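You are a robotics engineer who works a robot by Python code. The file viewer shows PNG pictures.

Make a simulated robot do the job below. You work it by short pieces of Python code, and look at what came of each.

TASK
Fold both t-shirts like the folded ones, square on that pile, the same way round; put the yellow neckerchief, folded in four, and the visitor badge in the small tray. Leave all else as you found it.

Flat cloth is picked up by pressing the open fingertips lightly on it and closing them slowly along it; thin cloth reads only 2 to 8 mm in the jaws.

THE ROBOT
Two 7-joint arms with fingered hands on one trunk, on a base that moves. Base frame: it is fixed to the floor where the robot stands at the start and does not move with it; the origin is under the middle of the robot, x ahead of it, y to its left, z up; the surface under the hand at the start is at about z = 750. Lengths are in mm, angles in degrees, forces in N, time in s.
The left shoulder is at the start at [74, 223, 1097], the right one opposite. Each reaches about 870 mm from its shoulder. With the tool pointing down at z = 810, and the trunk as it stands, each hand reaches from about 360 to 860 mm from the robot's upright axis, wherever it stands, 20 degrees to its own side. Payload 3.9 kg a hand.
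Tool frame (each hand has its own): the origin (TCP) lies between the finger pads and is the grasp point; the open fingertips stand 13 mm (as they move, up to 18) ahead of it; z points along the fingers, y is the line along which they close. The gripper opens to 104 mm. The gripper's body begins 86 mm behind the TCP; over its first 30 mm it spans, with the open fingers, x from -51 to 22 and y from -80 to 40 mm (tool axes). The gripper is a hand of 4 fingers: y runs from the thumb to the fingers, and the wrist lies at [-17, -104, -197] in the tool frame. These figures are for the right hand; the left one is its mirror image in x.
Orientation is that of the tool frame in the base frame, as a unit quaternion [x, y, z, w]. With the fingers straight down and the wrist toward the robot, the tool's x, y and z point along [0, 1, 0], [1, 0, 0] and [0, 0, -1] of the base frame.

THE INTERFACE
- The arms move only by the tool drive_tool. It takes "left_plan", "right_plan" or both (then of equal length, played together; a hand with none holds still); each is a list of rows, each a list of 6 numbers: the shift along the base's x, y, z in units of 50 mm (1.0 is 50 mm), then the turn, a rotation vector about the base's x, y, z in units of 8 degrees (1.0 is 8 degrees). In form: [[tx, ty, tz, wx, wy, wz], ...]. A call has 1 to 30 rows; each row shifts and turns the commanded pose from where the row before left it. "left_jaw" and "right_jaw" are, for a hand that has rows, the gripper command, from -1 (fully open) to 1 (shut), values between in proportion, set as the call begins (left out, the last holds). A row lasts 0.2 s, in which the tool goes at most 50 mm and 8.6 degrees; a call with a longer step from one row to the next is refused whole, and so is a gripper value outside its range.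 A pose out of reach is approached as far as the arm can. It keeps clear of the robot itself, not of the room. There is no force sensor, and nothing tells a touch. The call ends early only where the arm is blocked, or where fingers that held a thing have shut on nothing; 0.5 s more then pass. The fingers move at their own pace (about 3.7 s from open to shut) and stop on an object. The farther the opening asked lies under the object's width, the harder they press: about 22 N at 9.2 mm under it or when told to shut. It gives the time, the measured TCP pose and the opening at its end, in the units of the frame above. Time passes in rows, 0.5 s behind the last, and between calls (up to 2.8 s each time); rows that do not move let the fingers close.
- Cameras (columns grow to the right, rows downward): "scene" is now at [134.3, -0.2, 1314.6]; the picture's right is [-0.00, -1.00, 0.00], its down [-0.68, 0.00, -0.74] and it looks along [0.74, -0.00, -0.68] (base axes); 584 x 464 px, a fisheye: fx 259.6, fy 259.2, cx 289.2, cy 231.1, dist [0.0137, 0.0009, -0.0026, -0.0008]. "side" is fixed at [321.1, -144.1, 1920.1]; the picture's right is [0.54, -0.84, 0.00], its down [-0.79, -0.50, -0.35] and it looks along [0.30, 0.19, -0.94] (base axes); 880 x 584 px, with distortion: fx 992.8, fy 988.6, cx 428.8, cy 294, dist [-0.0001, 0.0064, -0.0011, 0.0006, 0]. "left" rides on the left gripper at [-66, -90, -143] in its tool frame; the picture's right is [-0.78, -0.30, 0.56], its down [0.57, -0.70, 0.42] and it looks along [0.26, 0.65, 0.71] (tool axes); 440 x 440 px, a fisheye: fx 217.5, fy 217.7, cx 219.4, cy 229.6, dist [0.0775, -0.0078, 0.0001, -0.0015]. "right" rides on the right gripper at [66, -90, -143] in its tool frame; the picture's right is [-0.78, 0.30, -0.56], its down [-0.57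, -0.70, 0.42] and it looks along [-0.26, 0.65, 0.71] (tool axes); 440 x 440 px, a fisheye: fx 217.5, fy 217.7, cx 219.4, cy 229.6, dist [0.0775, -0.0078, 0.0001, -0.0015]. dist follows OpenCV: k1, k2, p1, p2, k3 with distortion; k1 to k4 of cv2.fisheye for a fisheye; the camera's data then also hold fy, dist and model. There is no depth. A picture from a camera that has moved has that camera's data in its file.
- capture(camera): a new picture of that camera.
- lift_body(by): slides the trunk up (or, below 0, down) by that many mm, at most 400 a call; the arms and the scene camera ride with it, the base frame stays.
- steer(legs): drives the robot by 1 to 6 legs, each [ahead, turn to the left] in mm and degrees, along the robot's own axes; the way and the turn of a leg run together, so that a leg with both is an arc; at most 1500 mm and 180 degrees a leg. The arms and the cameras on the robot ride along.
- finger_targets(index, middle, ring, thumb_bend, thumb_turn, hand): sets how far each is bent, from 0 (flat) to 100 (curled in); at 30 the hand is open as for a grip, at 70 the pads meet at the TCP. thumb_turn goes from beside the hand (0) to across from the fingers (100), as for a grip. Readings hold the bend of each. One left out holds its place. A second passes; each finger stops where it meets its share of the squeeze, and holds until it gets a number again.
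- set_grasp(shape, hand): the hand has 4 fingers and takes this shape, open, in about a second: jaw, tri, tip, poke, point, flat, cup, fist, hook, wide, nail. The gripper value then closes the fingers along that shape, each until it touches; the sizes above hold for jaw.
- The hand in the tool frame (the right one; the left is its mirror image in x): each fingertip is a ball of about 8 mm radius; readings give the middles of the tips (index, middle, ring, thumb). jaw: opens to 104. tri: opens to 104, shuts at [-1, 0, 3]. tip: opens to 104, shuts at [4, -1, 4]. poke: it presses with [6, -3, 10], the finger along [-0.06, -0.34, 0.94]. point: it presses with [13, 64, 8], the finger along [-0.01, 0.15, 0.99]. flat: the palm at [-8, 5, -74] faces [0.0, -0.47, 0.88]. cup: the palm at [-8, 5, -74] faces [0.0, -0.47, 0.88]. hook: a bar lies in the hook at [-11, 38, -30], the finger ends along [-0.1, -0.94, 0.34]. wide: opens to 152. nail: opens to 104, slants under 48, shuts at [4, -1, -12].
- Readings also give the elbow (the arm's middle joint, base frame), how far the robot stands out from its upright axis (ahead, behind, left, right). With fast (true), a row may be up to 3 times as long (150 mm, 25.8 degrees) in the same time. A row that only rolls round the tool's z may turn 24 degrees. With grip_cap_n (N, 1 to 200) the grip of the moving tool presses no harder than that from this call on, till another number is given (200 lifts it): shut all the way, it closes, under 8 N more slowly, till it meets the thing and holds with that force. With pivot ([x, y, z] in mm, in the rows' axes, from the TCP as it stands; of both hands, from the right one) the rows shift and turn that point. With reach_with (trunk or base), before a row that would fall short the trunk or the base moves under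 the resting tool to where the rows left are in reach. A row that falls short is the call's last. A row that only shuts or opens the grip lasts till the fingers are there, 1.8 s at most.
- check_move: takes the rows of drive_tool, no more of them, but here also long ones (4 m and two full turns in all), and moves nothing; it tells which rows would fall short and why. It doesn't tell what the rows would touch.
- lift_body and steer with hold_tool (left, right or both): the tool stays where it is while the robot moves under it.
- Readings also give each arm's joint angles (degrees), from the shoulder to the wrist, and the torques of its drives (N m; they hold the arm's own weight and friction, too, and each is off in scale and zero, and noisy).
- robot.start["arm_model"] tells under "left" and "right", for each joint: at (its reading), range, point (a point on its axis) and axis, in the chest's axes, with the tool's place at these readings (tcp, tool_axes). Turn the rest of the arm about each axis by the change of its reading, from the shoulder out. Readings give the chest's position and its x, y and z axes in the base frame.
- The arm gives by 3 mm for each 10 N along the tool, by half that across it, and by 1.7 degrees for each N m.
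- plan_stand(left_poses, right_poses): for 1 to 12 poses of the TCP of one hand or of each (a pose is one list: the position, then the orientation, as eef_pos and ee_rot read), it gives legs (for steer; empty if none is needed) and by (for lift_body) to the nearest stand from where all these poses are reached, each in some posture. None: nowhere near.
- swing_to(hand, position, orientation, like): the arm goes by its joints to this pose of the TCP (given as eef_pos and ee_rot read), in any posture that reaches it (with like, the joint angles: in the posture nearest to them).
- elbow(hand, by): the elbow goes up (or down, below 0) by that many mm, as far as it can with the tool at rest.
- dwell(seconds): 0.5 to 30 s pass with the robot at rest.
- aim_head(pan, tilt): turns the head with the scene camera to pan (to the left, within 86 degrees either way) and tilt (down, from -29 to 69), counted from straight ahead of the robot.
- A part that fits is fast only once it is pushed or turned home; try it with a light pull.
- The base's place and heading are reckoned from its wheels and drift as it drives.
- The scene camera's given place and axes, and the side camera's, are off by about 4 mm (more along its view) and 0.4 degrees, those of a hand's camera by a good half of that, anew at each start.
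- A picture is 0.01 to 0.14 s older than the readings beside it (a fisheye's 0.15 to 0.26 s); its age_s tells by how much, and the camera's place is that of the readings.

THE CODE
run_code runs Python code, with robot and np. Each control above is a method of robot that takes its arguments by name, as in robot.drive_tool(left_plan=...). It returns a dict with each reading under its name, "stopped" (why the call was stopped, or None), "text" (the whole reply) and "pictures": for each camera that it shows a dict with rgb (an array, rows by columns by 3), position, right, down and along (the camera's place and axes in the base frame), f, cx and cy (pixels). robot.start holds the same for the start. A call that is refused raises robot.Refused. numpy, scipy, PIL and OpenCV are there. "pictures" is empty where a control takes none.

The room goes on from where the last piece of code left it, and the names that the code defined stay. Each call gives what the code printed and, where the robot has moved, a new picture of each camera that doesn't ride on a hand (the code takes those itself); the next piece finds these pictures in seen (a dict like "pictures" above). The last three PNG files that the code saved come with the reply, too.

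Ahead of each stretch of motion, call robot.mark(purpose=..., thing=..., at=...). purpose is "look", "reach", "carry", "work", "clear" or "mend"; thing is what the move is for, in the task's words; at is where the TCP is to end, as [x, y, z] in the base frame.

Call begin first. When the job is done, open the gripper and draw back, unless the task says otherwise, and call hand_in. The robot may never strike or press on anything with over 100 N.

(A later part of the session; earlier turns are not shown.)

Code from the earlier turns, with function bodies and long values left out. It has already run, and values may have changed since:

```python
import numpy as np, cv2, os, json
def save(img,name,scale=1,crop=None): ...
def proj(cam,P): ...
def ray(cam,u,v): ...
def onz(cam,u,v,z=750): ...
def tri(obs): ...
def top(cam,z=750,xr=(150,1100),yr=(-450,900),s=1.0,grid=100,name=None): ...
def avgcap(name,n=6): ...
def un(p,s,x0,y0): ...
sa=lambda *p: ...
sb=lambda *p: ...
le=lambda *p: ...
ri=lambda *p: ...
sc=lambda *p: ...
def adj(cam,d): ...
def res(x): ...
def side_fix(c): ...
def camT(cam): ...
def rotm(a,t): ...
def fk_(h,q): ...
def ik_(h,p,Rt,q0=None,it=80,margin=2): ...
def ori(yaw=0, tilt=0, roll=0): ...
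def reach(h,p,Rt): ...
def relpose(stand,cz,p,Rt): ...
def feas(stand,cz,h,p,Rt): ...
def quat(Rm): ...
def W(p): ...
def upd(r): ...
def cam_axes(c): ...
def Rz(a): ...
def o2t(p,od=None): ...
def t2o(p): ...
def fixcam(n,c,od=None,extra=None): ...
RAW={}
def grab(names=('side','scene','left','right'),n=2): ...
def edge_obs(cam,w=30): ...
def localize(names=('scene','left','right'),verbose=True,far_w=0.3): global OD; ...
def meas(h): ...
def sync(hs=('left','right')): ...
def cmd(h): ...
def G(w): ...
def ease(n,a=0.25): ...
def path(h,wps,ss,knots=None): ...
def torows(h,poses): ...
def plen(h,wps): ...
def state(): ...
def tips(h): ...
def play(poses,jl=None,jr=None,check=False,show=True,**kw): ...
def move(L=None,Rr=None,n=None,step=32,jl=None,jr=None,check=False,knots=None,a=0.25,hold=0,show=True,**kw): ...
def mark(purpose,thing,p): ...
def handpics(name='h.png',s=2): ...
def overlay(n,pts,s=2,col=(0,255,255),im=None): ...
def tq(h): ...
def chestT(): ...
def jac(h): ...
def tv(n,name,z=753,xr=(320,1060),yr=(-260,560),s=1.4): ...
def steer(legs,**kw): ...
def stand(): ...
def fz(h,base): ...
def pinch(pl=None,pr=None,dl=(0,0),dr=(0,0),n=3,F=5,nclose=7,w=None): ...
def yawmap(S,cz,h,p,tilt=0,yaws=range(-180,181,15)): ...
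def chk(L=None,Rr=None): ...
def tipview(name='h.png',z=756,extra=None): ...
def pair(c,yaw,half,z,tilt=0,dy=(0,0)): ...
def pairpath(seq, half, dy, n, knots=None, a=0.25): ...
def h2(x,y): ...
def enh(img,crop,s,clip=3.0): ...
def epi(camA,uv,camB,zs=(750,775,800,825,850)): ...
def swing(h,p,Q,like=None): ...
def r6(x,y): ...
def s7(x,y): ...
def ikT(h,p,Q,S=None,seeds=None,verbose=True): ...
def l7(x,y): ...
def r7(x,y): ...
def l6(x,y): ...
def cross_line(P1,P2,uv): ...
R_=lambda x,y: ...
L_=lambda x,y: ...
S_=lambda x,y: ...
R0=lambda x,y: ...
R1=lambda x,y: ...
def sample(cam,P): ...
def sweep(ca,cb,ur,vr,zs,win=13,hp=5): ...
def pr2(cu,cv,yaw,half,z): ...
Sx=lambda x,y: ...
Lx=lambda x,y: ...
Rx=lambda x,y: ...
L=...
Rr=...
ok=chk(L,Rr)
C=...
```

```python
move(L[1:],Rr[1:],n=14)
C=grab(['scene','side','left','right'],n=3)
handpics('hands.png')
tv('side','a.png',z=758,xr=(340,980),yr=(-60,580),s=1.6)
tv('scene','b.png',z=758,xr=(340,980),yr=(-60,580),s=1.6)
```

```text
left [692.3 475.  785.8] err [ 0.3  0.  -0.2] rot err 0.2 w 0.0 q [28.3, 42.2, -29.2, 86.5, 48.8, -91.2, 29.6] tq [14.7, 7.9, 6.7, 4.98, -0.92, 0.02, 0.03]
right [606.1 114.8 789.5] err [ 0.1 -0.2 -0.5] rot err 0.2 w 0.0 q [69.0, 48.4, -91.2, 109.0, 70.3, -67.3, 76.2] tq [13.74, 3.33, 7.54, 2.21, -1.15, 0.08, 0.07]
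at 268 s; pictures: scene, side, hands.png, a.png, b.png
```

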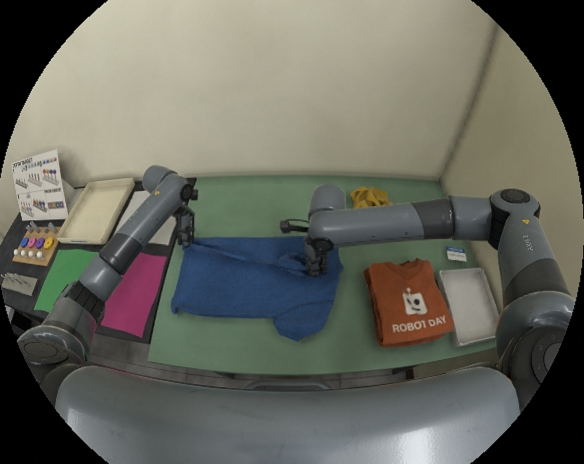

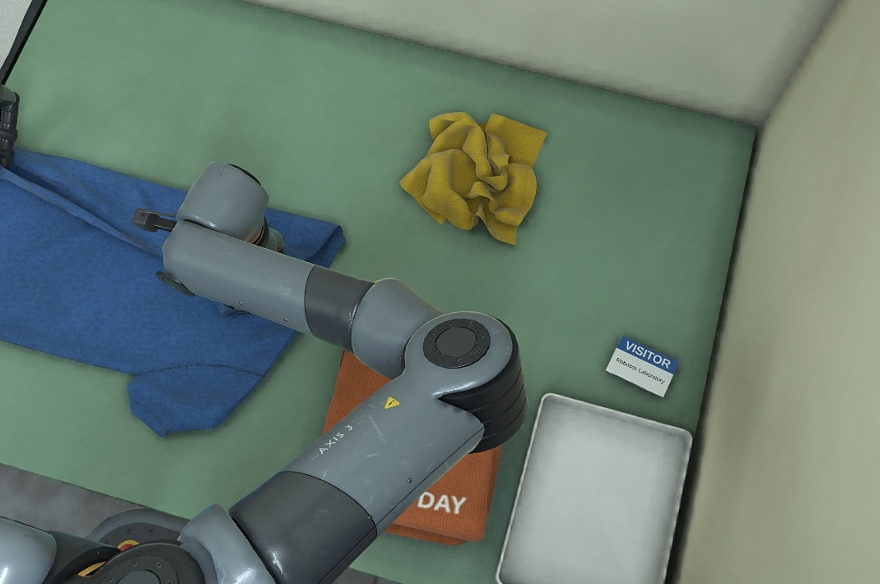

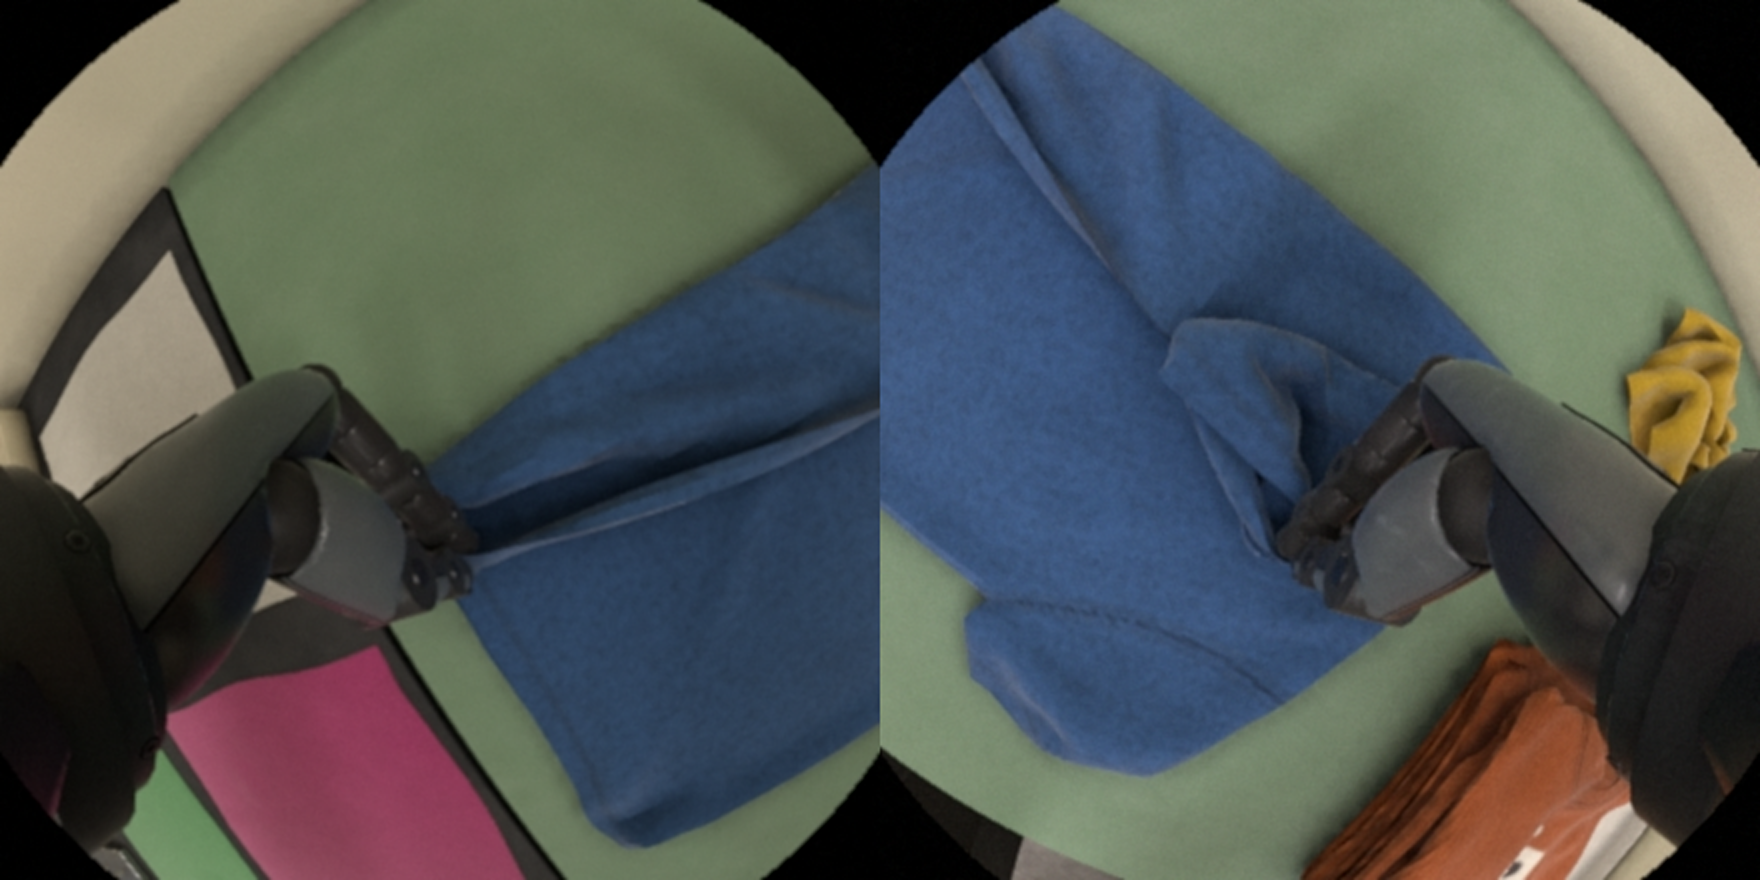

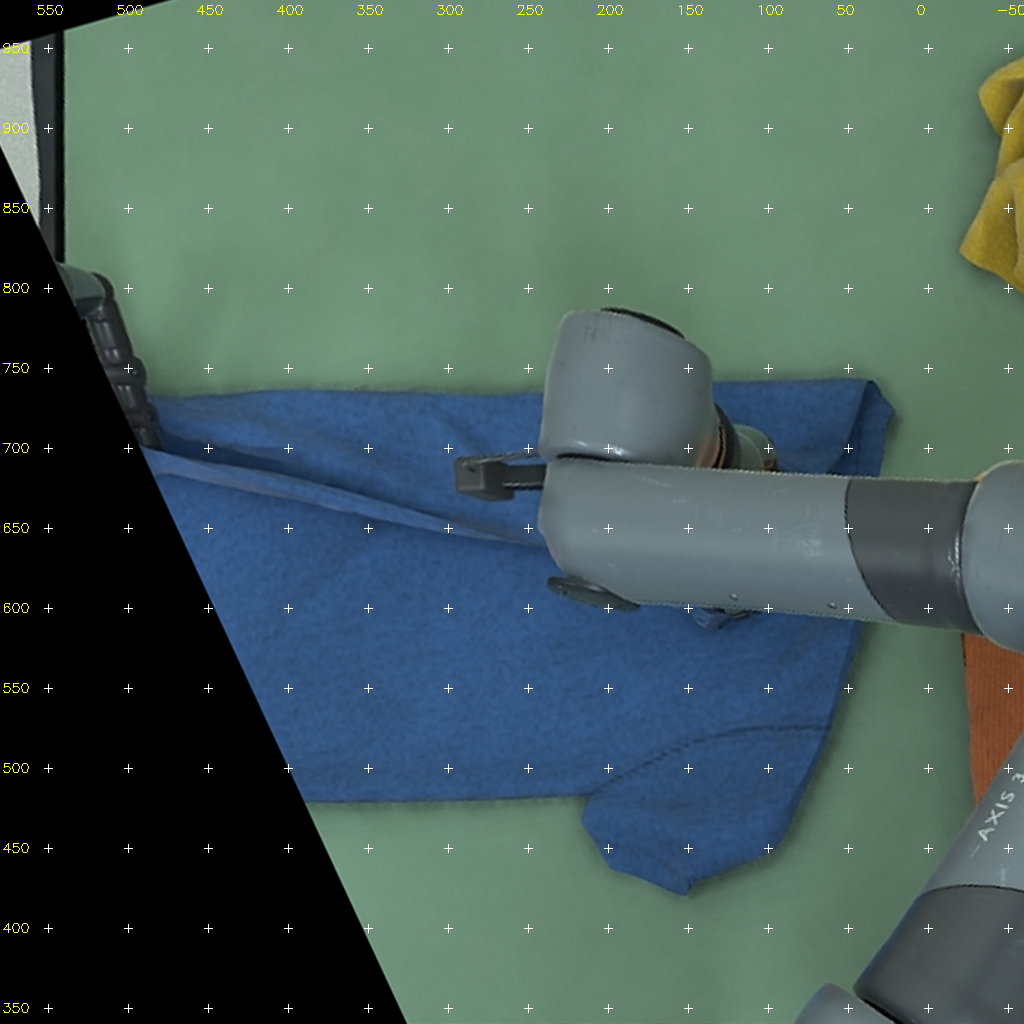

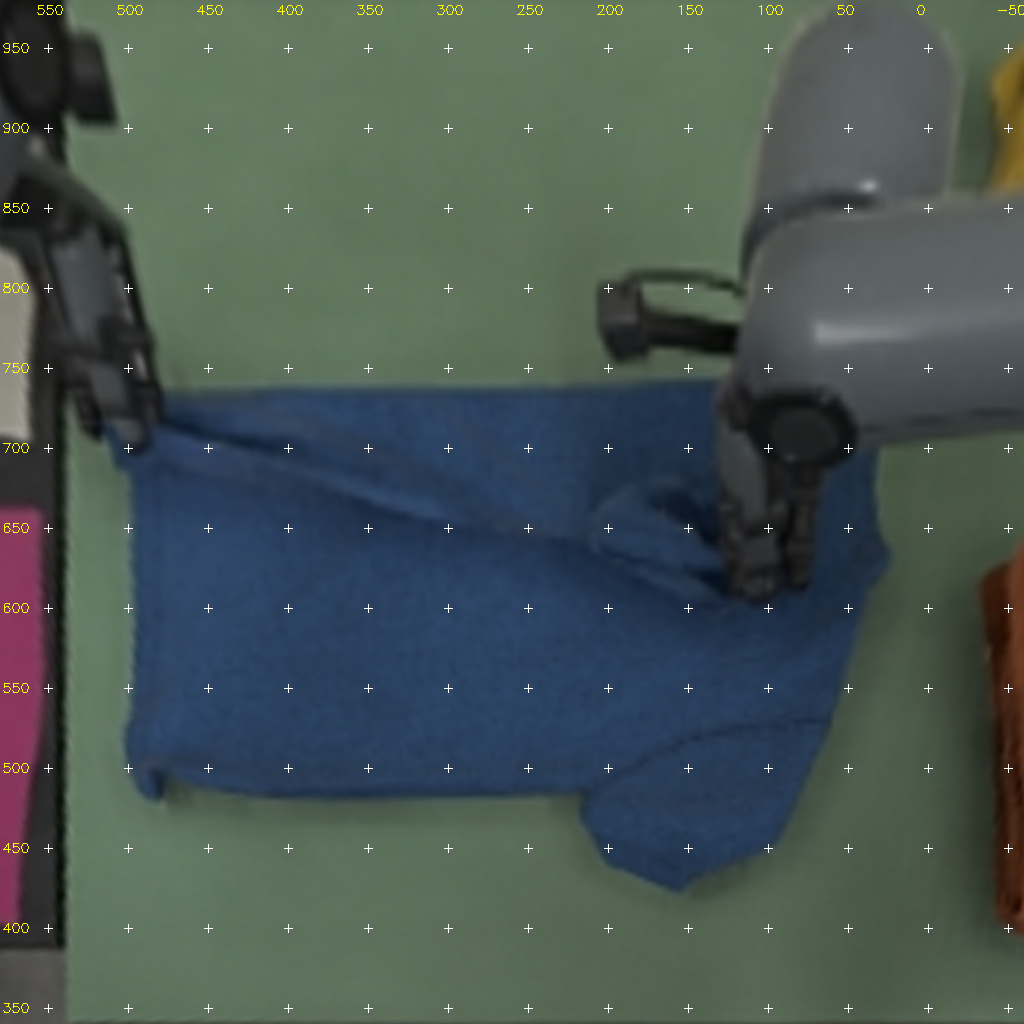

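```python
mark('mend','blue t-shirt, far side fold',(612,115,788))
L=[((715,477,797),ori(3,-28)),((752,479,803),ori(3,-18)),((785,481,792),ori(3,-10))]
Rr=[((690,120,842),ori(3,-26)),((775,125,880),ori(3,-12)),((835,129,846),ori(3,-4))]
if chk(L,Rr):
    move(L,Rr,n=11)
C=grab(['scene','side','left','right'],n=2)
handpics('hands.png')
tv('side','a.png',z=756,xr=(340,980),yr=(-60,580),s=1.4)
```

```text
every row is in reach
left [785.7 481.5 791.4] err [ 0.7  0.5 -0.6] rot err 0.3 w 0.0 q [27.1, 40.6, -29.2, 84.2, 34.4, -67.2, 30.7] tq [14.95, 7.69, 6.64, 5.56, -1.16, 0.56, 0.06]
right [835.6 128.6 845.7] err [ 0.6 -0.4 -0.3] rot err 0.2 w 0.0 q [74.0, 37.2, -89.9, 80.3, 50.5, -52.8, 73.5] tq [17.55, 4.85, 8.05, 0.98, -1.47, 0.29, 0.12]
at 272 s; pictures: scene, side, hands.png, a.png
```

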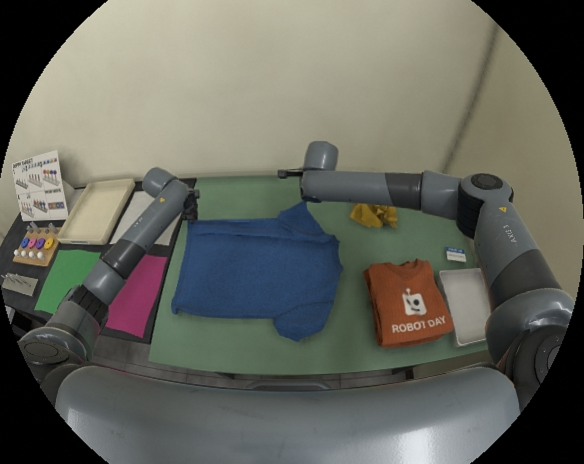

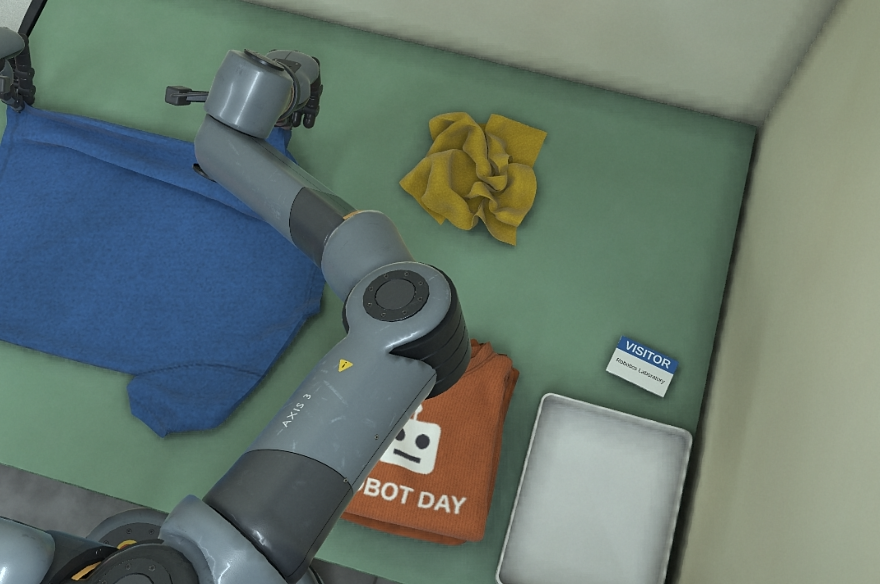

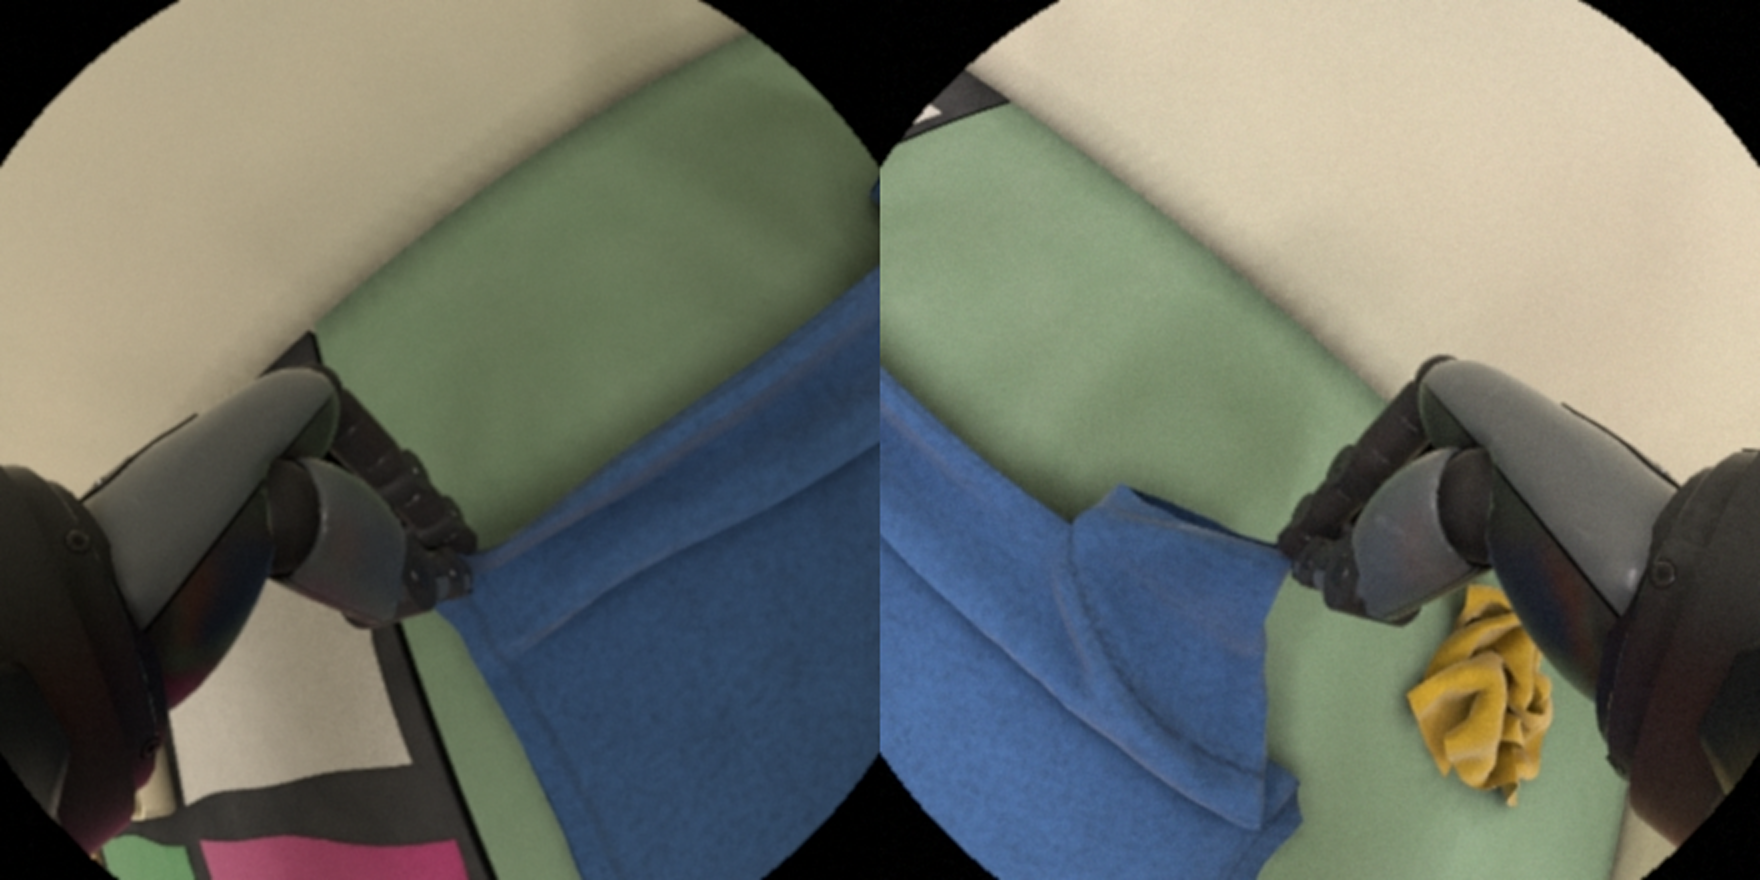

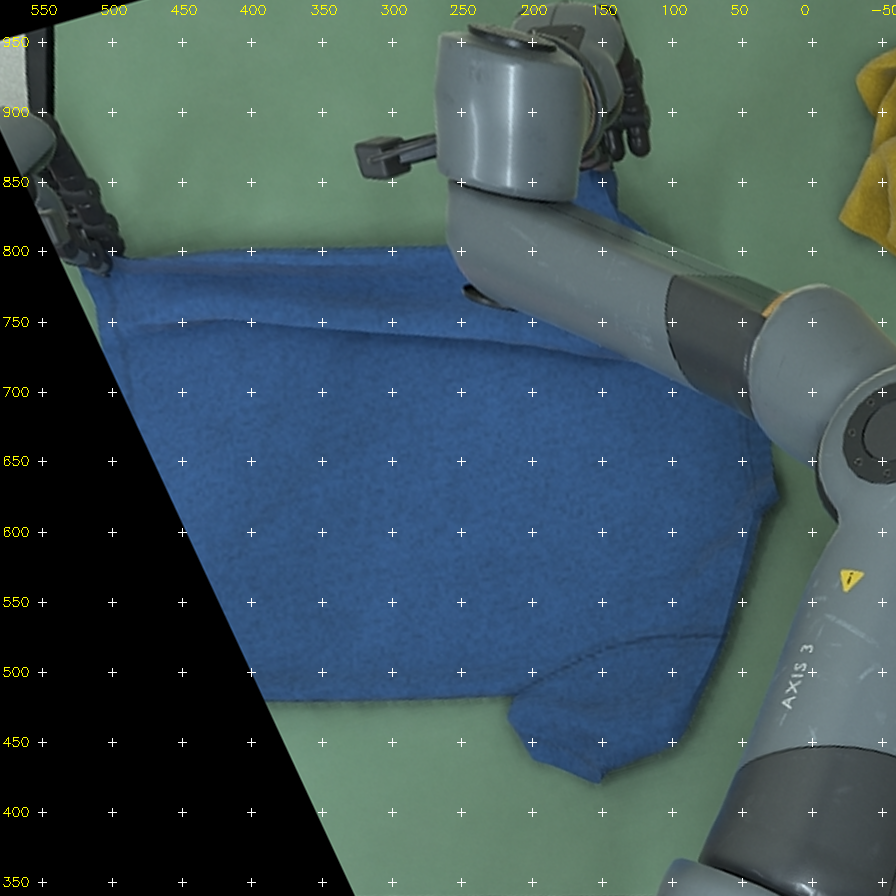

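```python
L=[((797,482,786),ori(3,-4)),((804,483,780),ori(3,0))]
Rr=[((885,131,822),ori(3,7)),((928,132,796),ori(3,16))]
if chk(L,Rr):
    move(L,Rr,n=6)
C=grab(['scene','side','left','right'],n=2)
handpics('hands.png')
tv('side','a.png',z=756,xr=(340,980),yr=(-60,580),s=1.4)
tv('scene','b.png',z=756,xr=(340,980),yr=(-60,580),s=1.4)
```

```text
every row is in reach
left [804.1 483.1 779.8] err [ 0.1  0.1 -0.2] rot err 0.2 w 0.0 q [23.3, 39.5, -28.9, 84.2, 26.3, -55.9, 33.6] tq [14.42, 6.98, 6.44, 5.85, -1.14, 0.66, 0.07]
right [928.5 131.9 795.1] err [ 0.5 -0.1 -0.9] rot err 0.5 w 0.0 q [66.1, 21.5, -92.7, 48.6, 19.6, -32.7, 90.3] tq [18.35, 3.23, 5.77, 0.4, -1.07, 0.14, 0.14]
at 274 s; pictures: scene, side, hands.png, a.png, b.png
```

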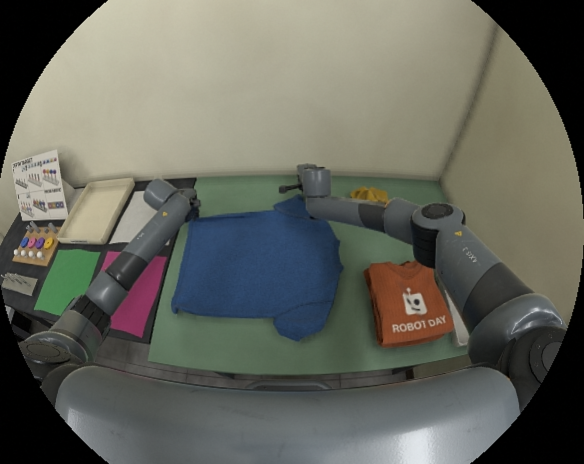

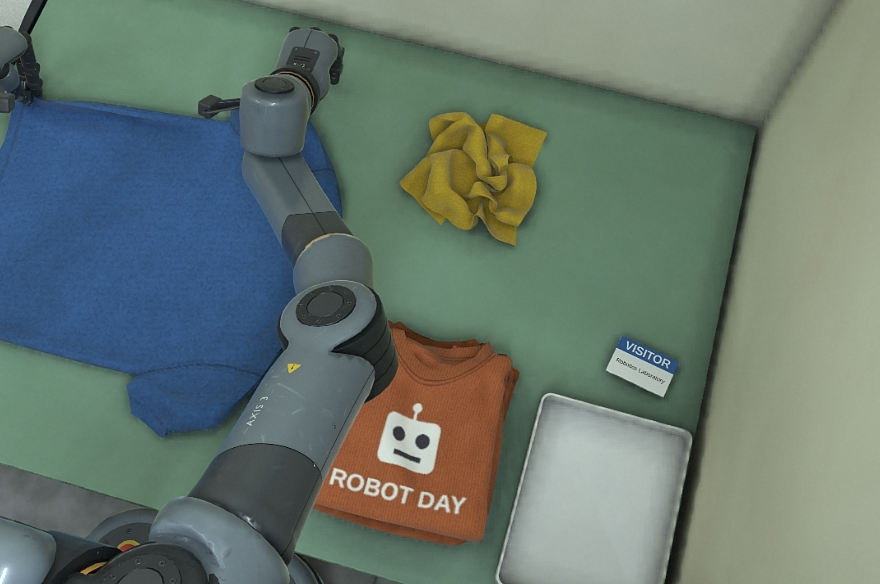

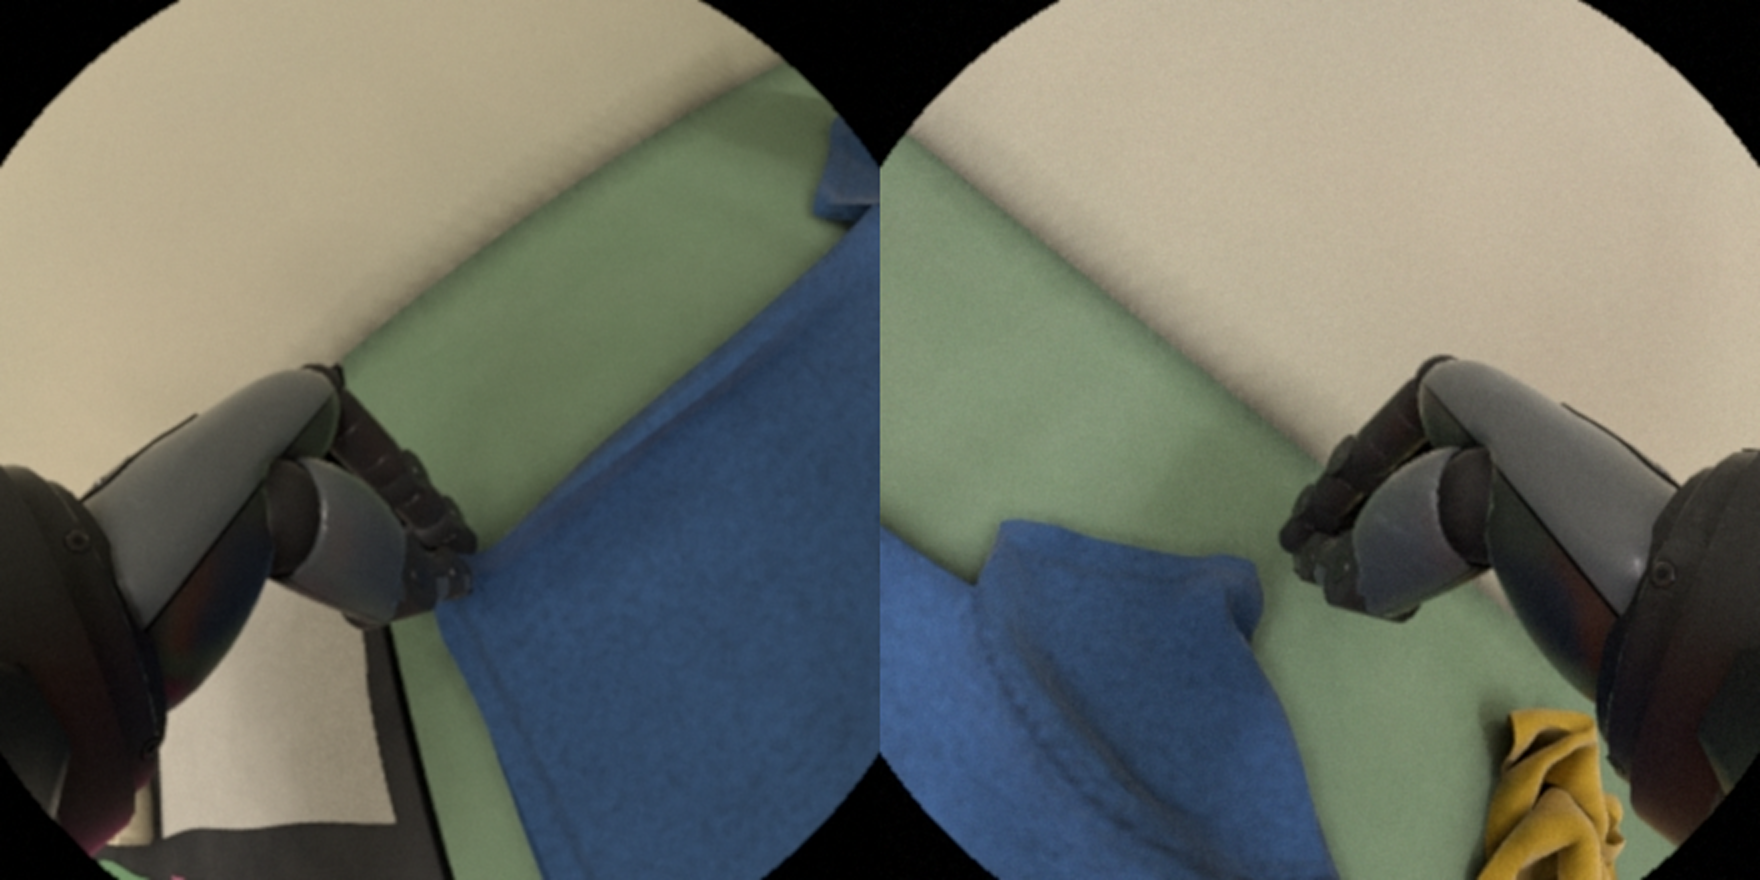

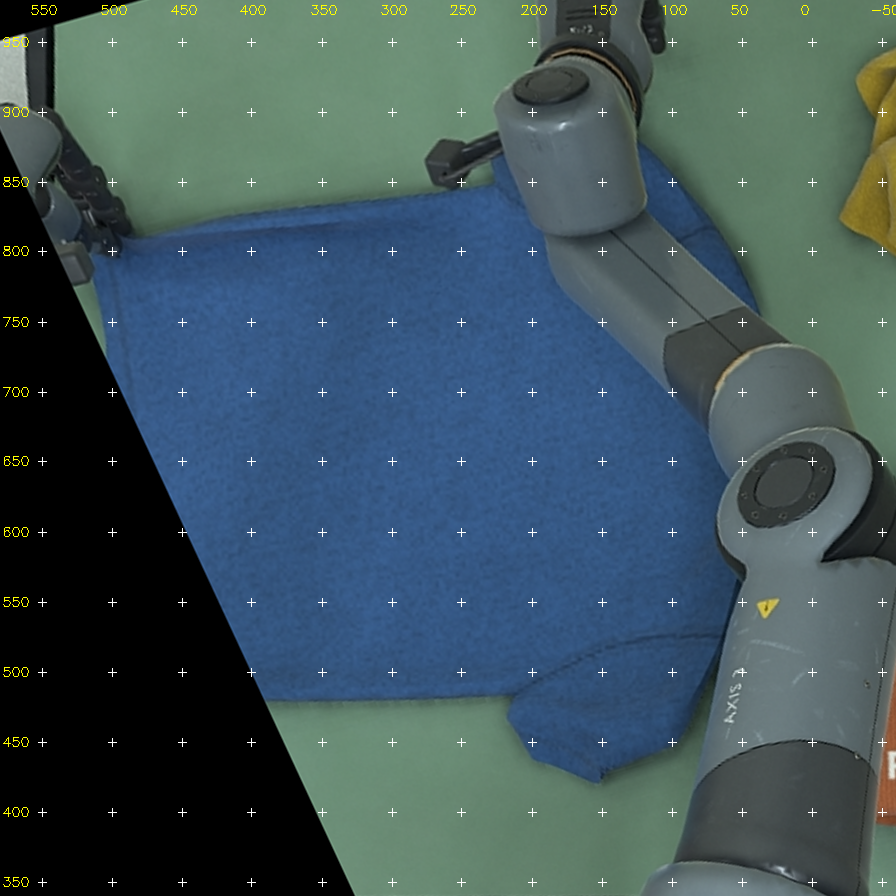

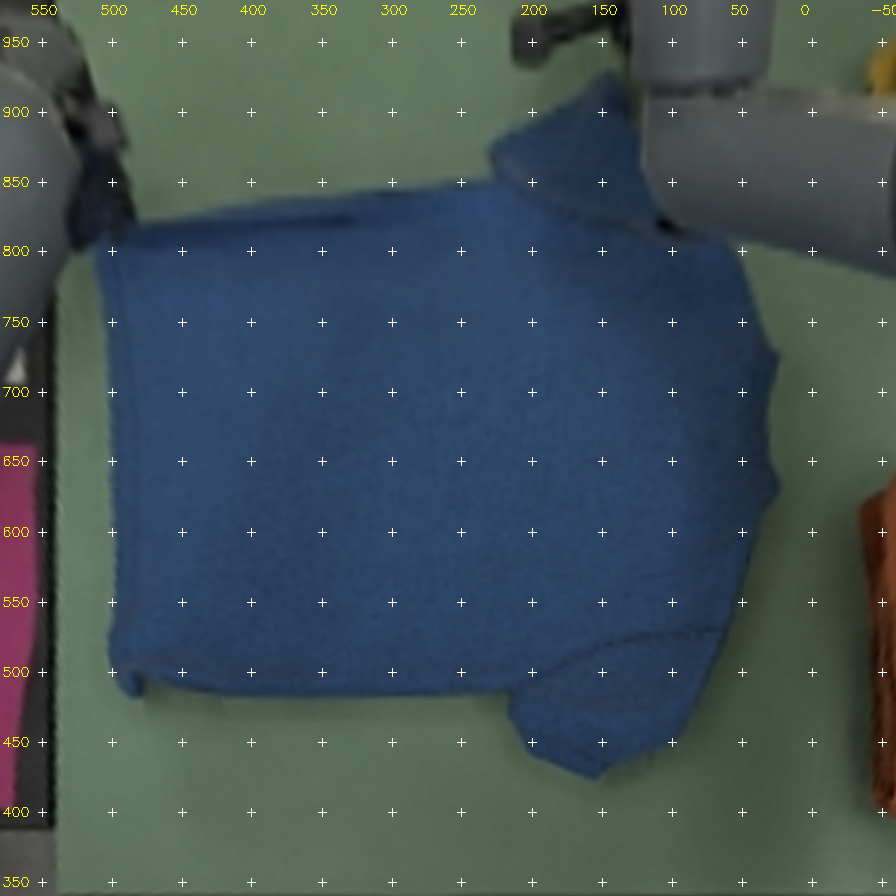

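```python
C=grab(['right'],n=4)|{k:C[k] for k in ('scene','side','left')}
tv('right','a.png',z=757,xr=(720,980),yr=(20,300),s=3.5)
print(tri([(C['right'],*h2(1253,562)),(C['scene'],*proj(C['scene'],np.array([[928,145,756.]])).ravel())]))
```

```text
(array([918.06, 144.45, 770.53]), array([3.6, 3.6]))
at 274 s; pictures: a.png
```

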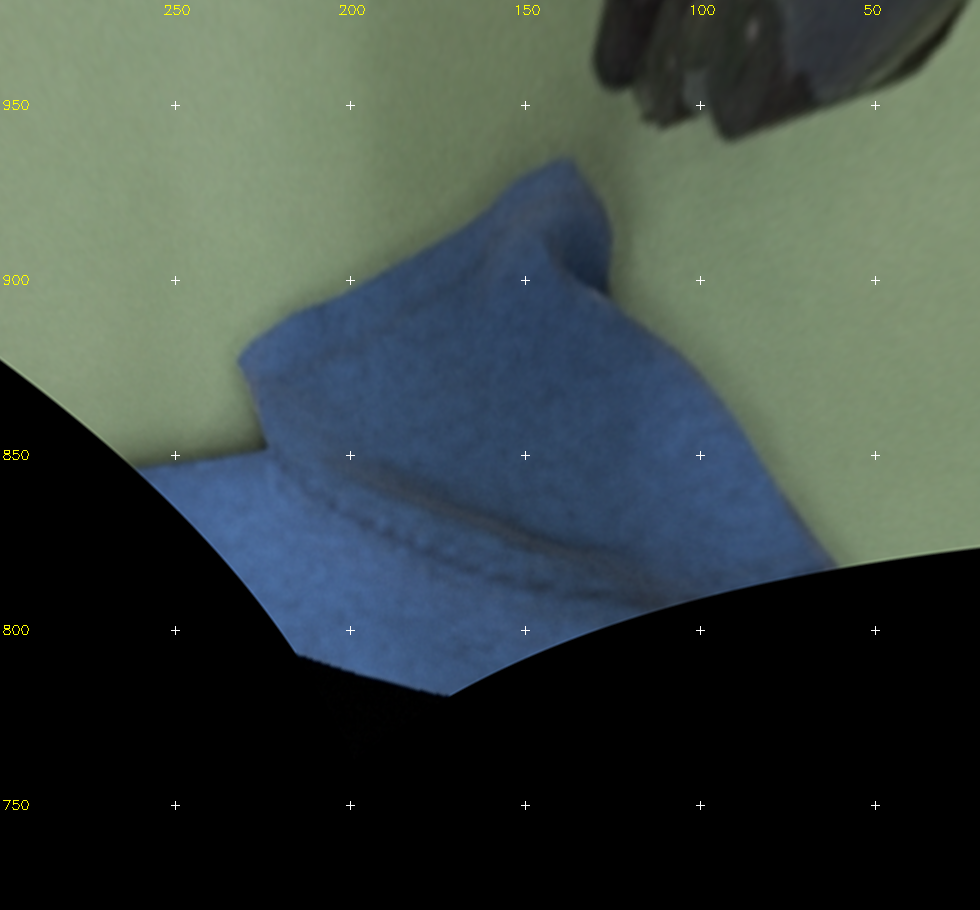

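```python
mark('reach','blue t-shirt, far sleeve',(900,150,762))
Rr=[((912,143,798),ori(6,8)),((901,150,784),ori(8,3)),((900,150,762),ori(8,2))]
if chk(None,Rr):
    move(None,Rr,n=7,jr=G(34),show=False)
    move(None,[((900,150,762),ori(8,2))],n=1,jr=1,hold=6,show=False)
    mark('work','blue t-shirt, fold far side',(662,135,792))
    L=[((802,483,783),ori(3,-2)),((792,482,791),ori(3,-8)),((775,481,797),ori(3,-15)),((752,479,799),ori(3,-22)),((730,478,795),ori(3,-29)),((712,477,786),ori(3,-35))]
    Rr=[((896,150,780),ori(7,2)),((868,147,812),ori(6,-4)),((822,144,834),ori(4,-12)),((768,141,840),ori(3,-21)),((712,138,822),ori(3,-29)),((662,135,793),ori(3,-35))]
    if chk(L,Rr):
        move(L,Rr,n=15,knots=[0,1,3,5,7,9,11])
C=grab(['scene','side','left','right'],n=2)
handpics('hands.png')
tv('side','a.png',z=758,xr=(340,980),yr=(-60,580),s=1.4)
tv('scene','b.png',z=758,xr=(340,980),yr=(-60,580),s=1.4)
```

```text
every row is in reach
every row is in reach
left [712.5 476.8 785.4] err [ 0.5 -0.2 -0.6] rot err 0.2 w 0.0 q [32.2, 40.8, -30.7, 80.4, 49.4, -89.7, 27.6] tq [16.38, 7.02, 6.38, 4.65, -0.84, 0.11, -0.01]
right [662.1 134.1 792.5] err [ 0.1 -0.9 -0.5] rot err 0.1 w 0.0 q [73.1, 40.4, -91.3, 94.5, 77.3, -66.2, 69.1] tq [15.2, 3.2, 8.22, 1.47, -1.0, 0.02, 0.01]
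at 283 s; pictures: scene, side, hands.png, a.png, b.png
```

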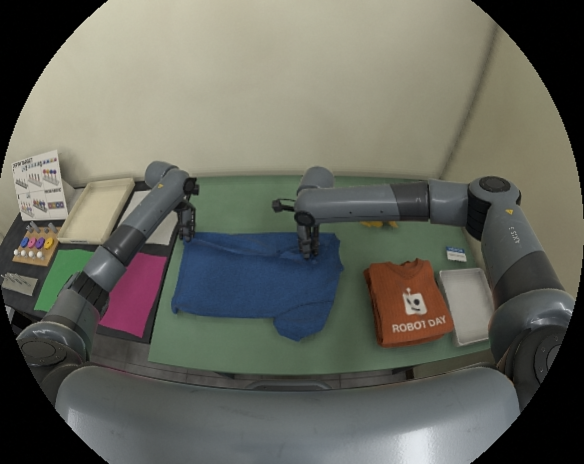

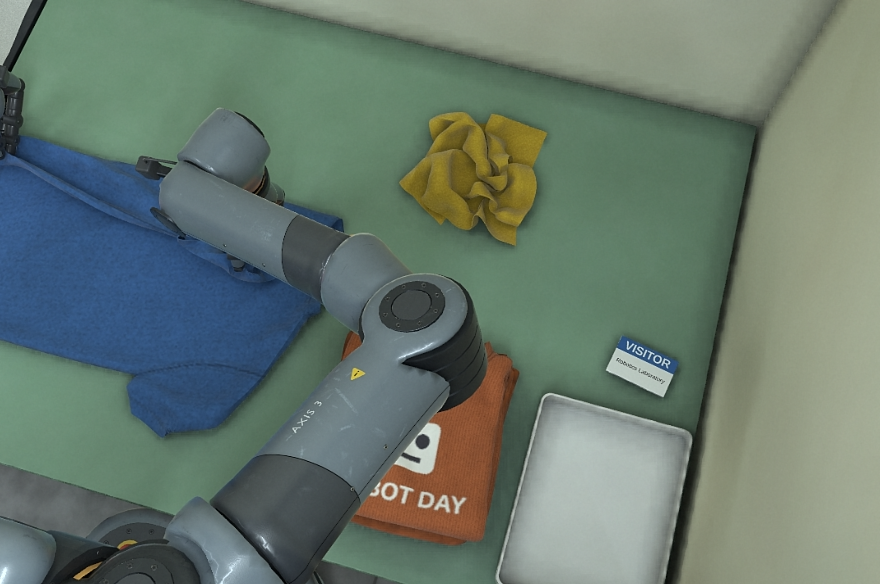

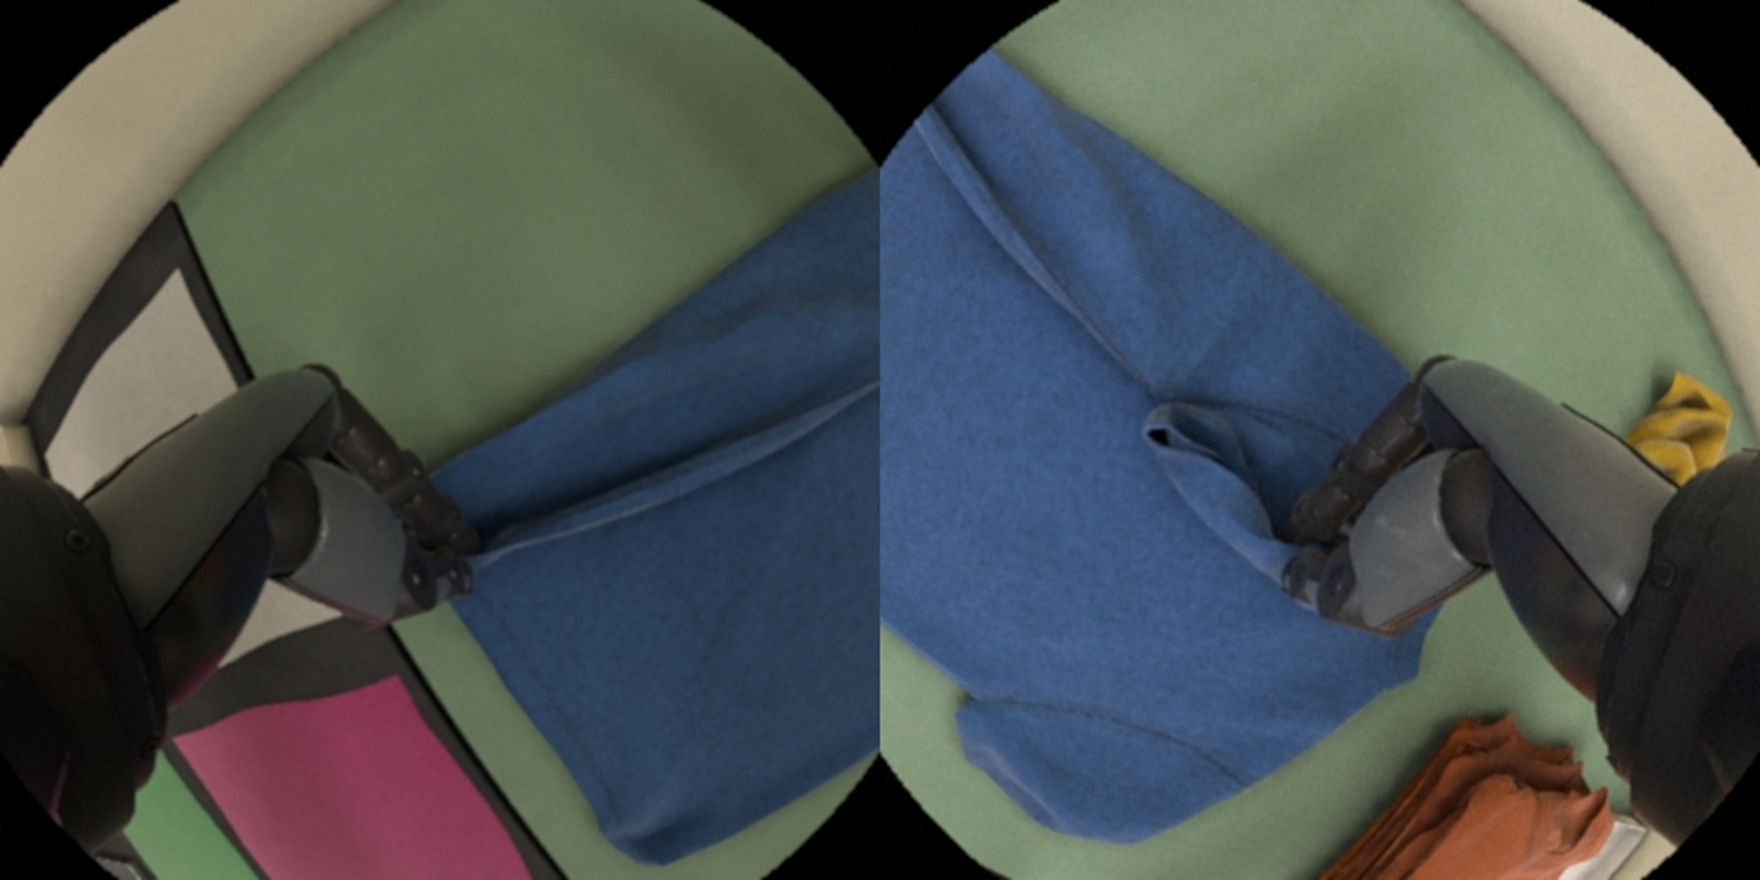

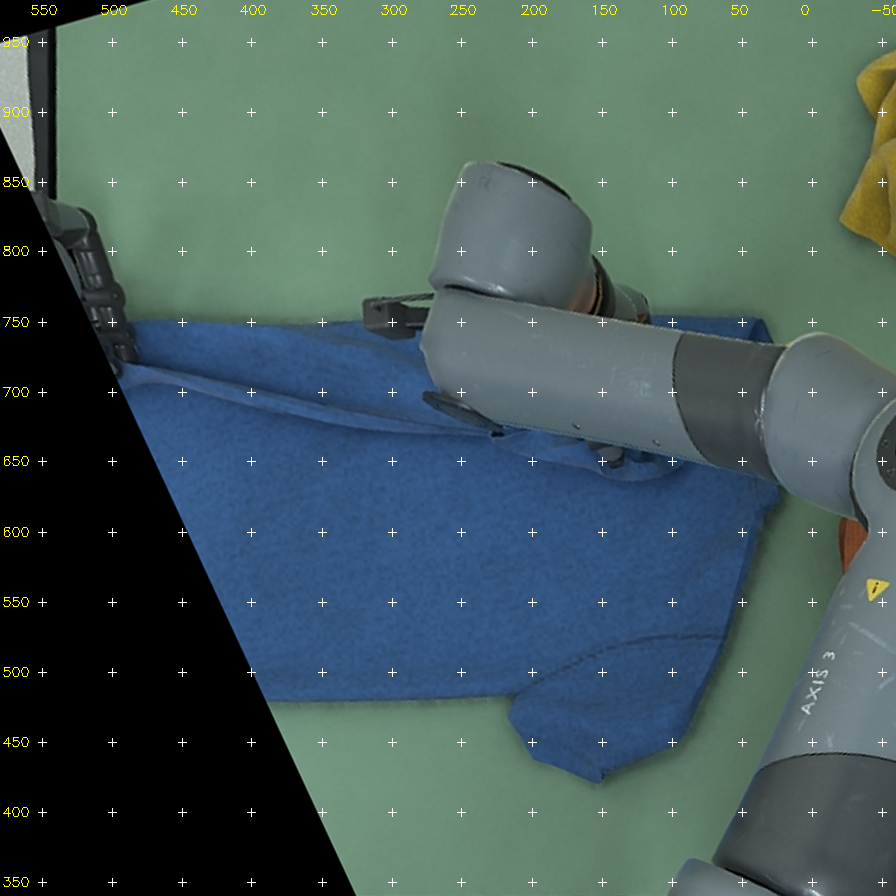

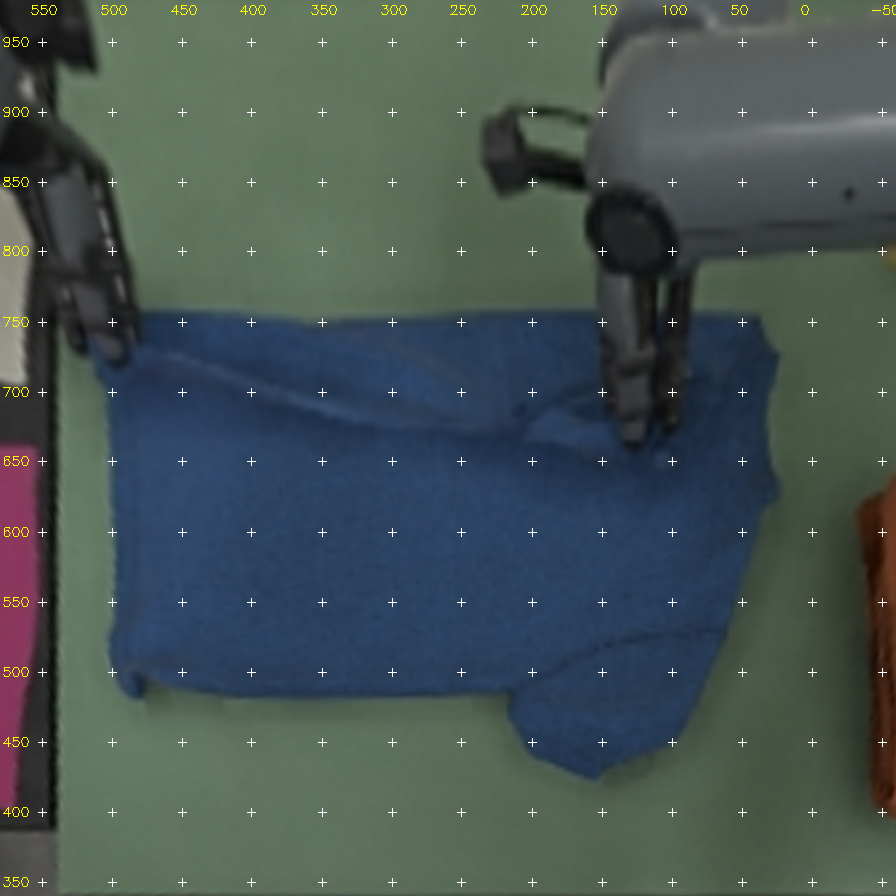

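```python
move([((709,477,783),ori(3,-35))],[((628,131,787),ori(3,-35))],n=4,show=False)
mark('clear','blue t-shirt',(560,128,830))
L=[((704,477,783),ori(3,-35)),((690,476,785),ori(3,-35)),((660,474,785),ori(3,-35)),((630,478,810),ori(3,-28))]
Rr=[((622,131,785),ori(3,-35)),((606,129,786),ori(3,-35)),((572,127,786),ori(3,-35)),((548,128,815),ori(3,-28))]
if chk(L,Rr):
    move(L,Rr,n=11,jl=G(30),jr=G(30),knots=[0,2.5,5,8,10.5],show=False)
    mark('reach','blue t-shirt, near sleeve and hem corner',(440,150,762))
    L=[((560,490,835),ori(2,-12)),((500,492,830),ori(0,0))]
    Rr=[((490,140,835),ori(2,-12)),((440,150,830),ori(0,0))]
    if chk(L,Rr): move(L,Rr,n=7,jl=G(34),jr=G(34))
C=grab(['scene','side','left','right'],n=3)
tipview('hands.png',z=758)
tv('side','a.png',z=758,xr=(340,860),yr=(-60,580),s=1.6)
tv('scene','b.png',z=758,xr=(340,860),yr=(-60,580),s=1.6)
```

```text
every row is in reach
right hand would fall short: row 2 (row 2: the arm would meet the robot's body; short by 13.0 mm and 3.0 degrees; another posture of the arm reaches the last pose; with reach_with the robot looks for a place from which the rows are in reach)
at 288 s; pictures: scene, side, hands.png, a.png, b.png
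```

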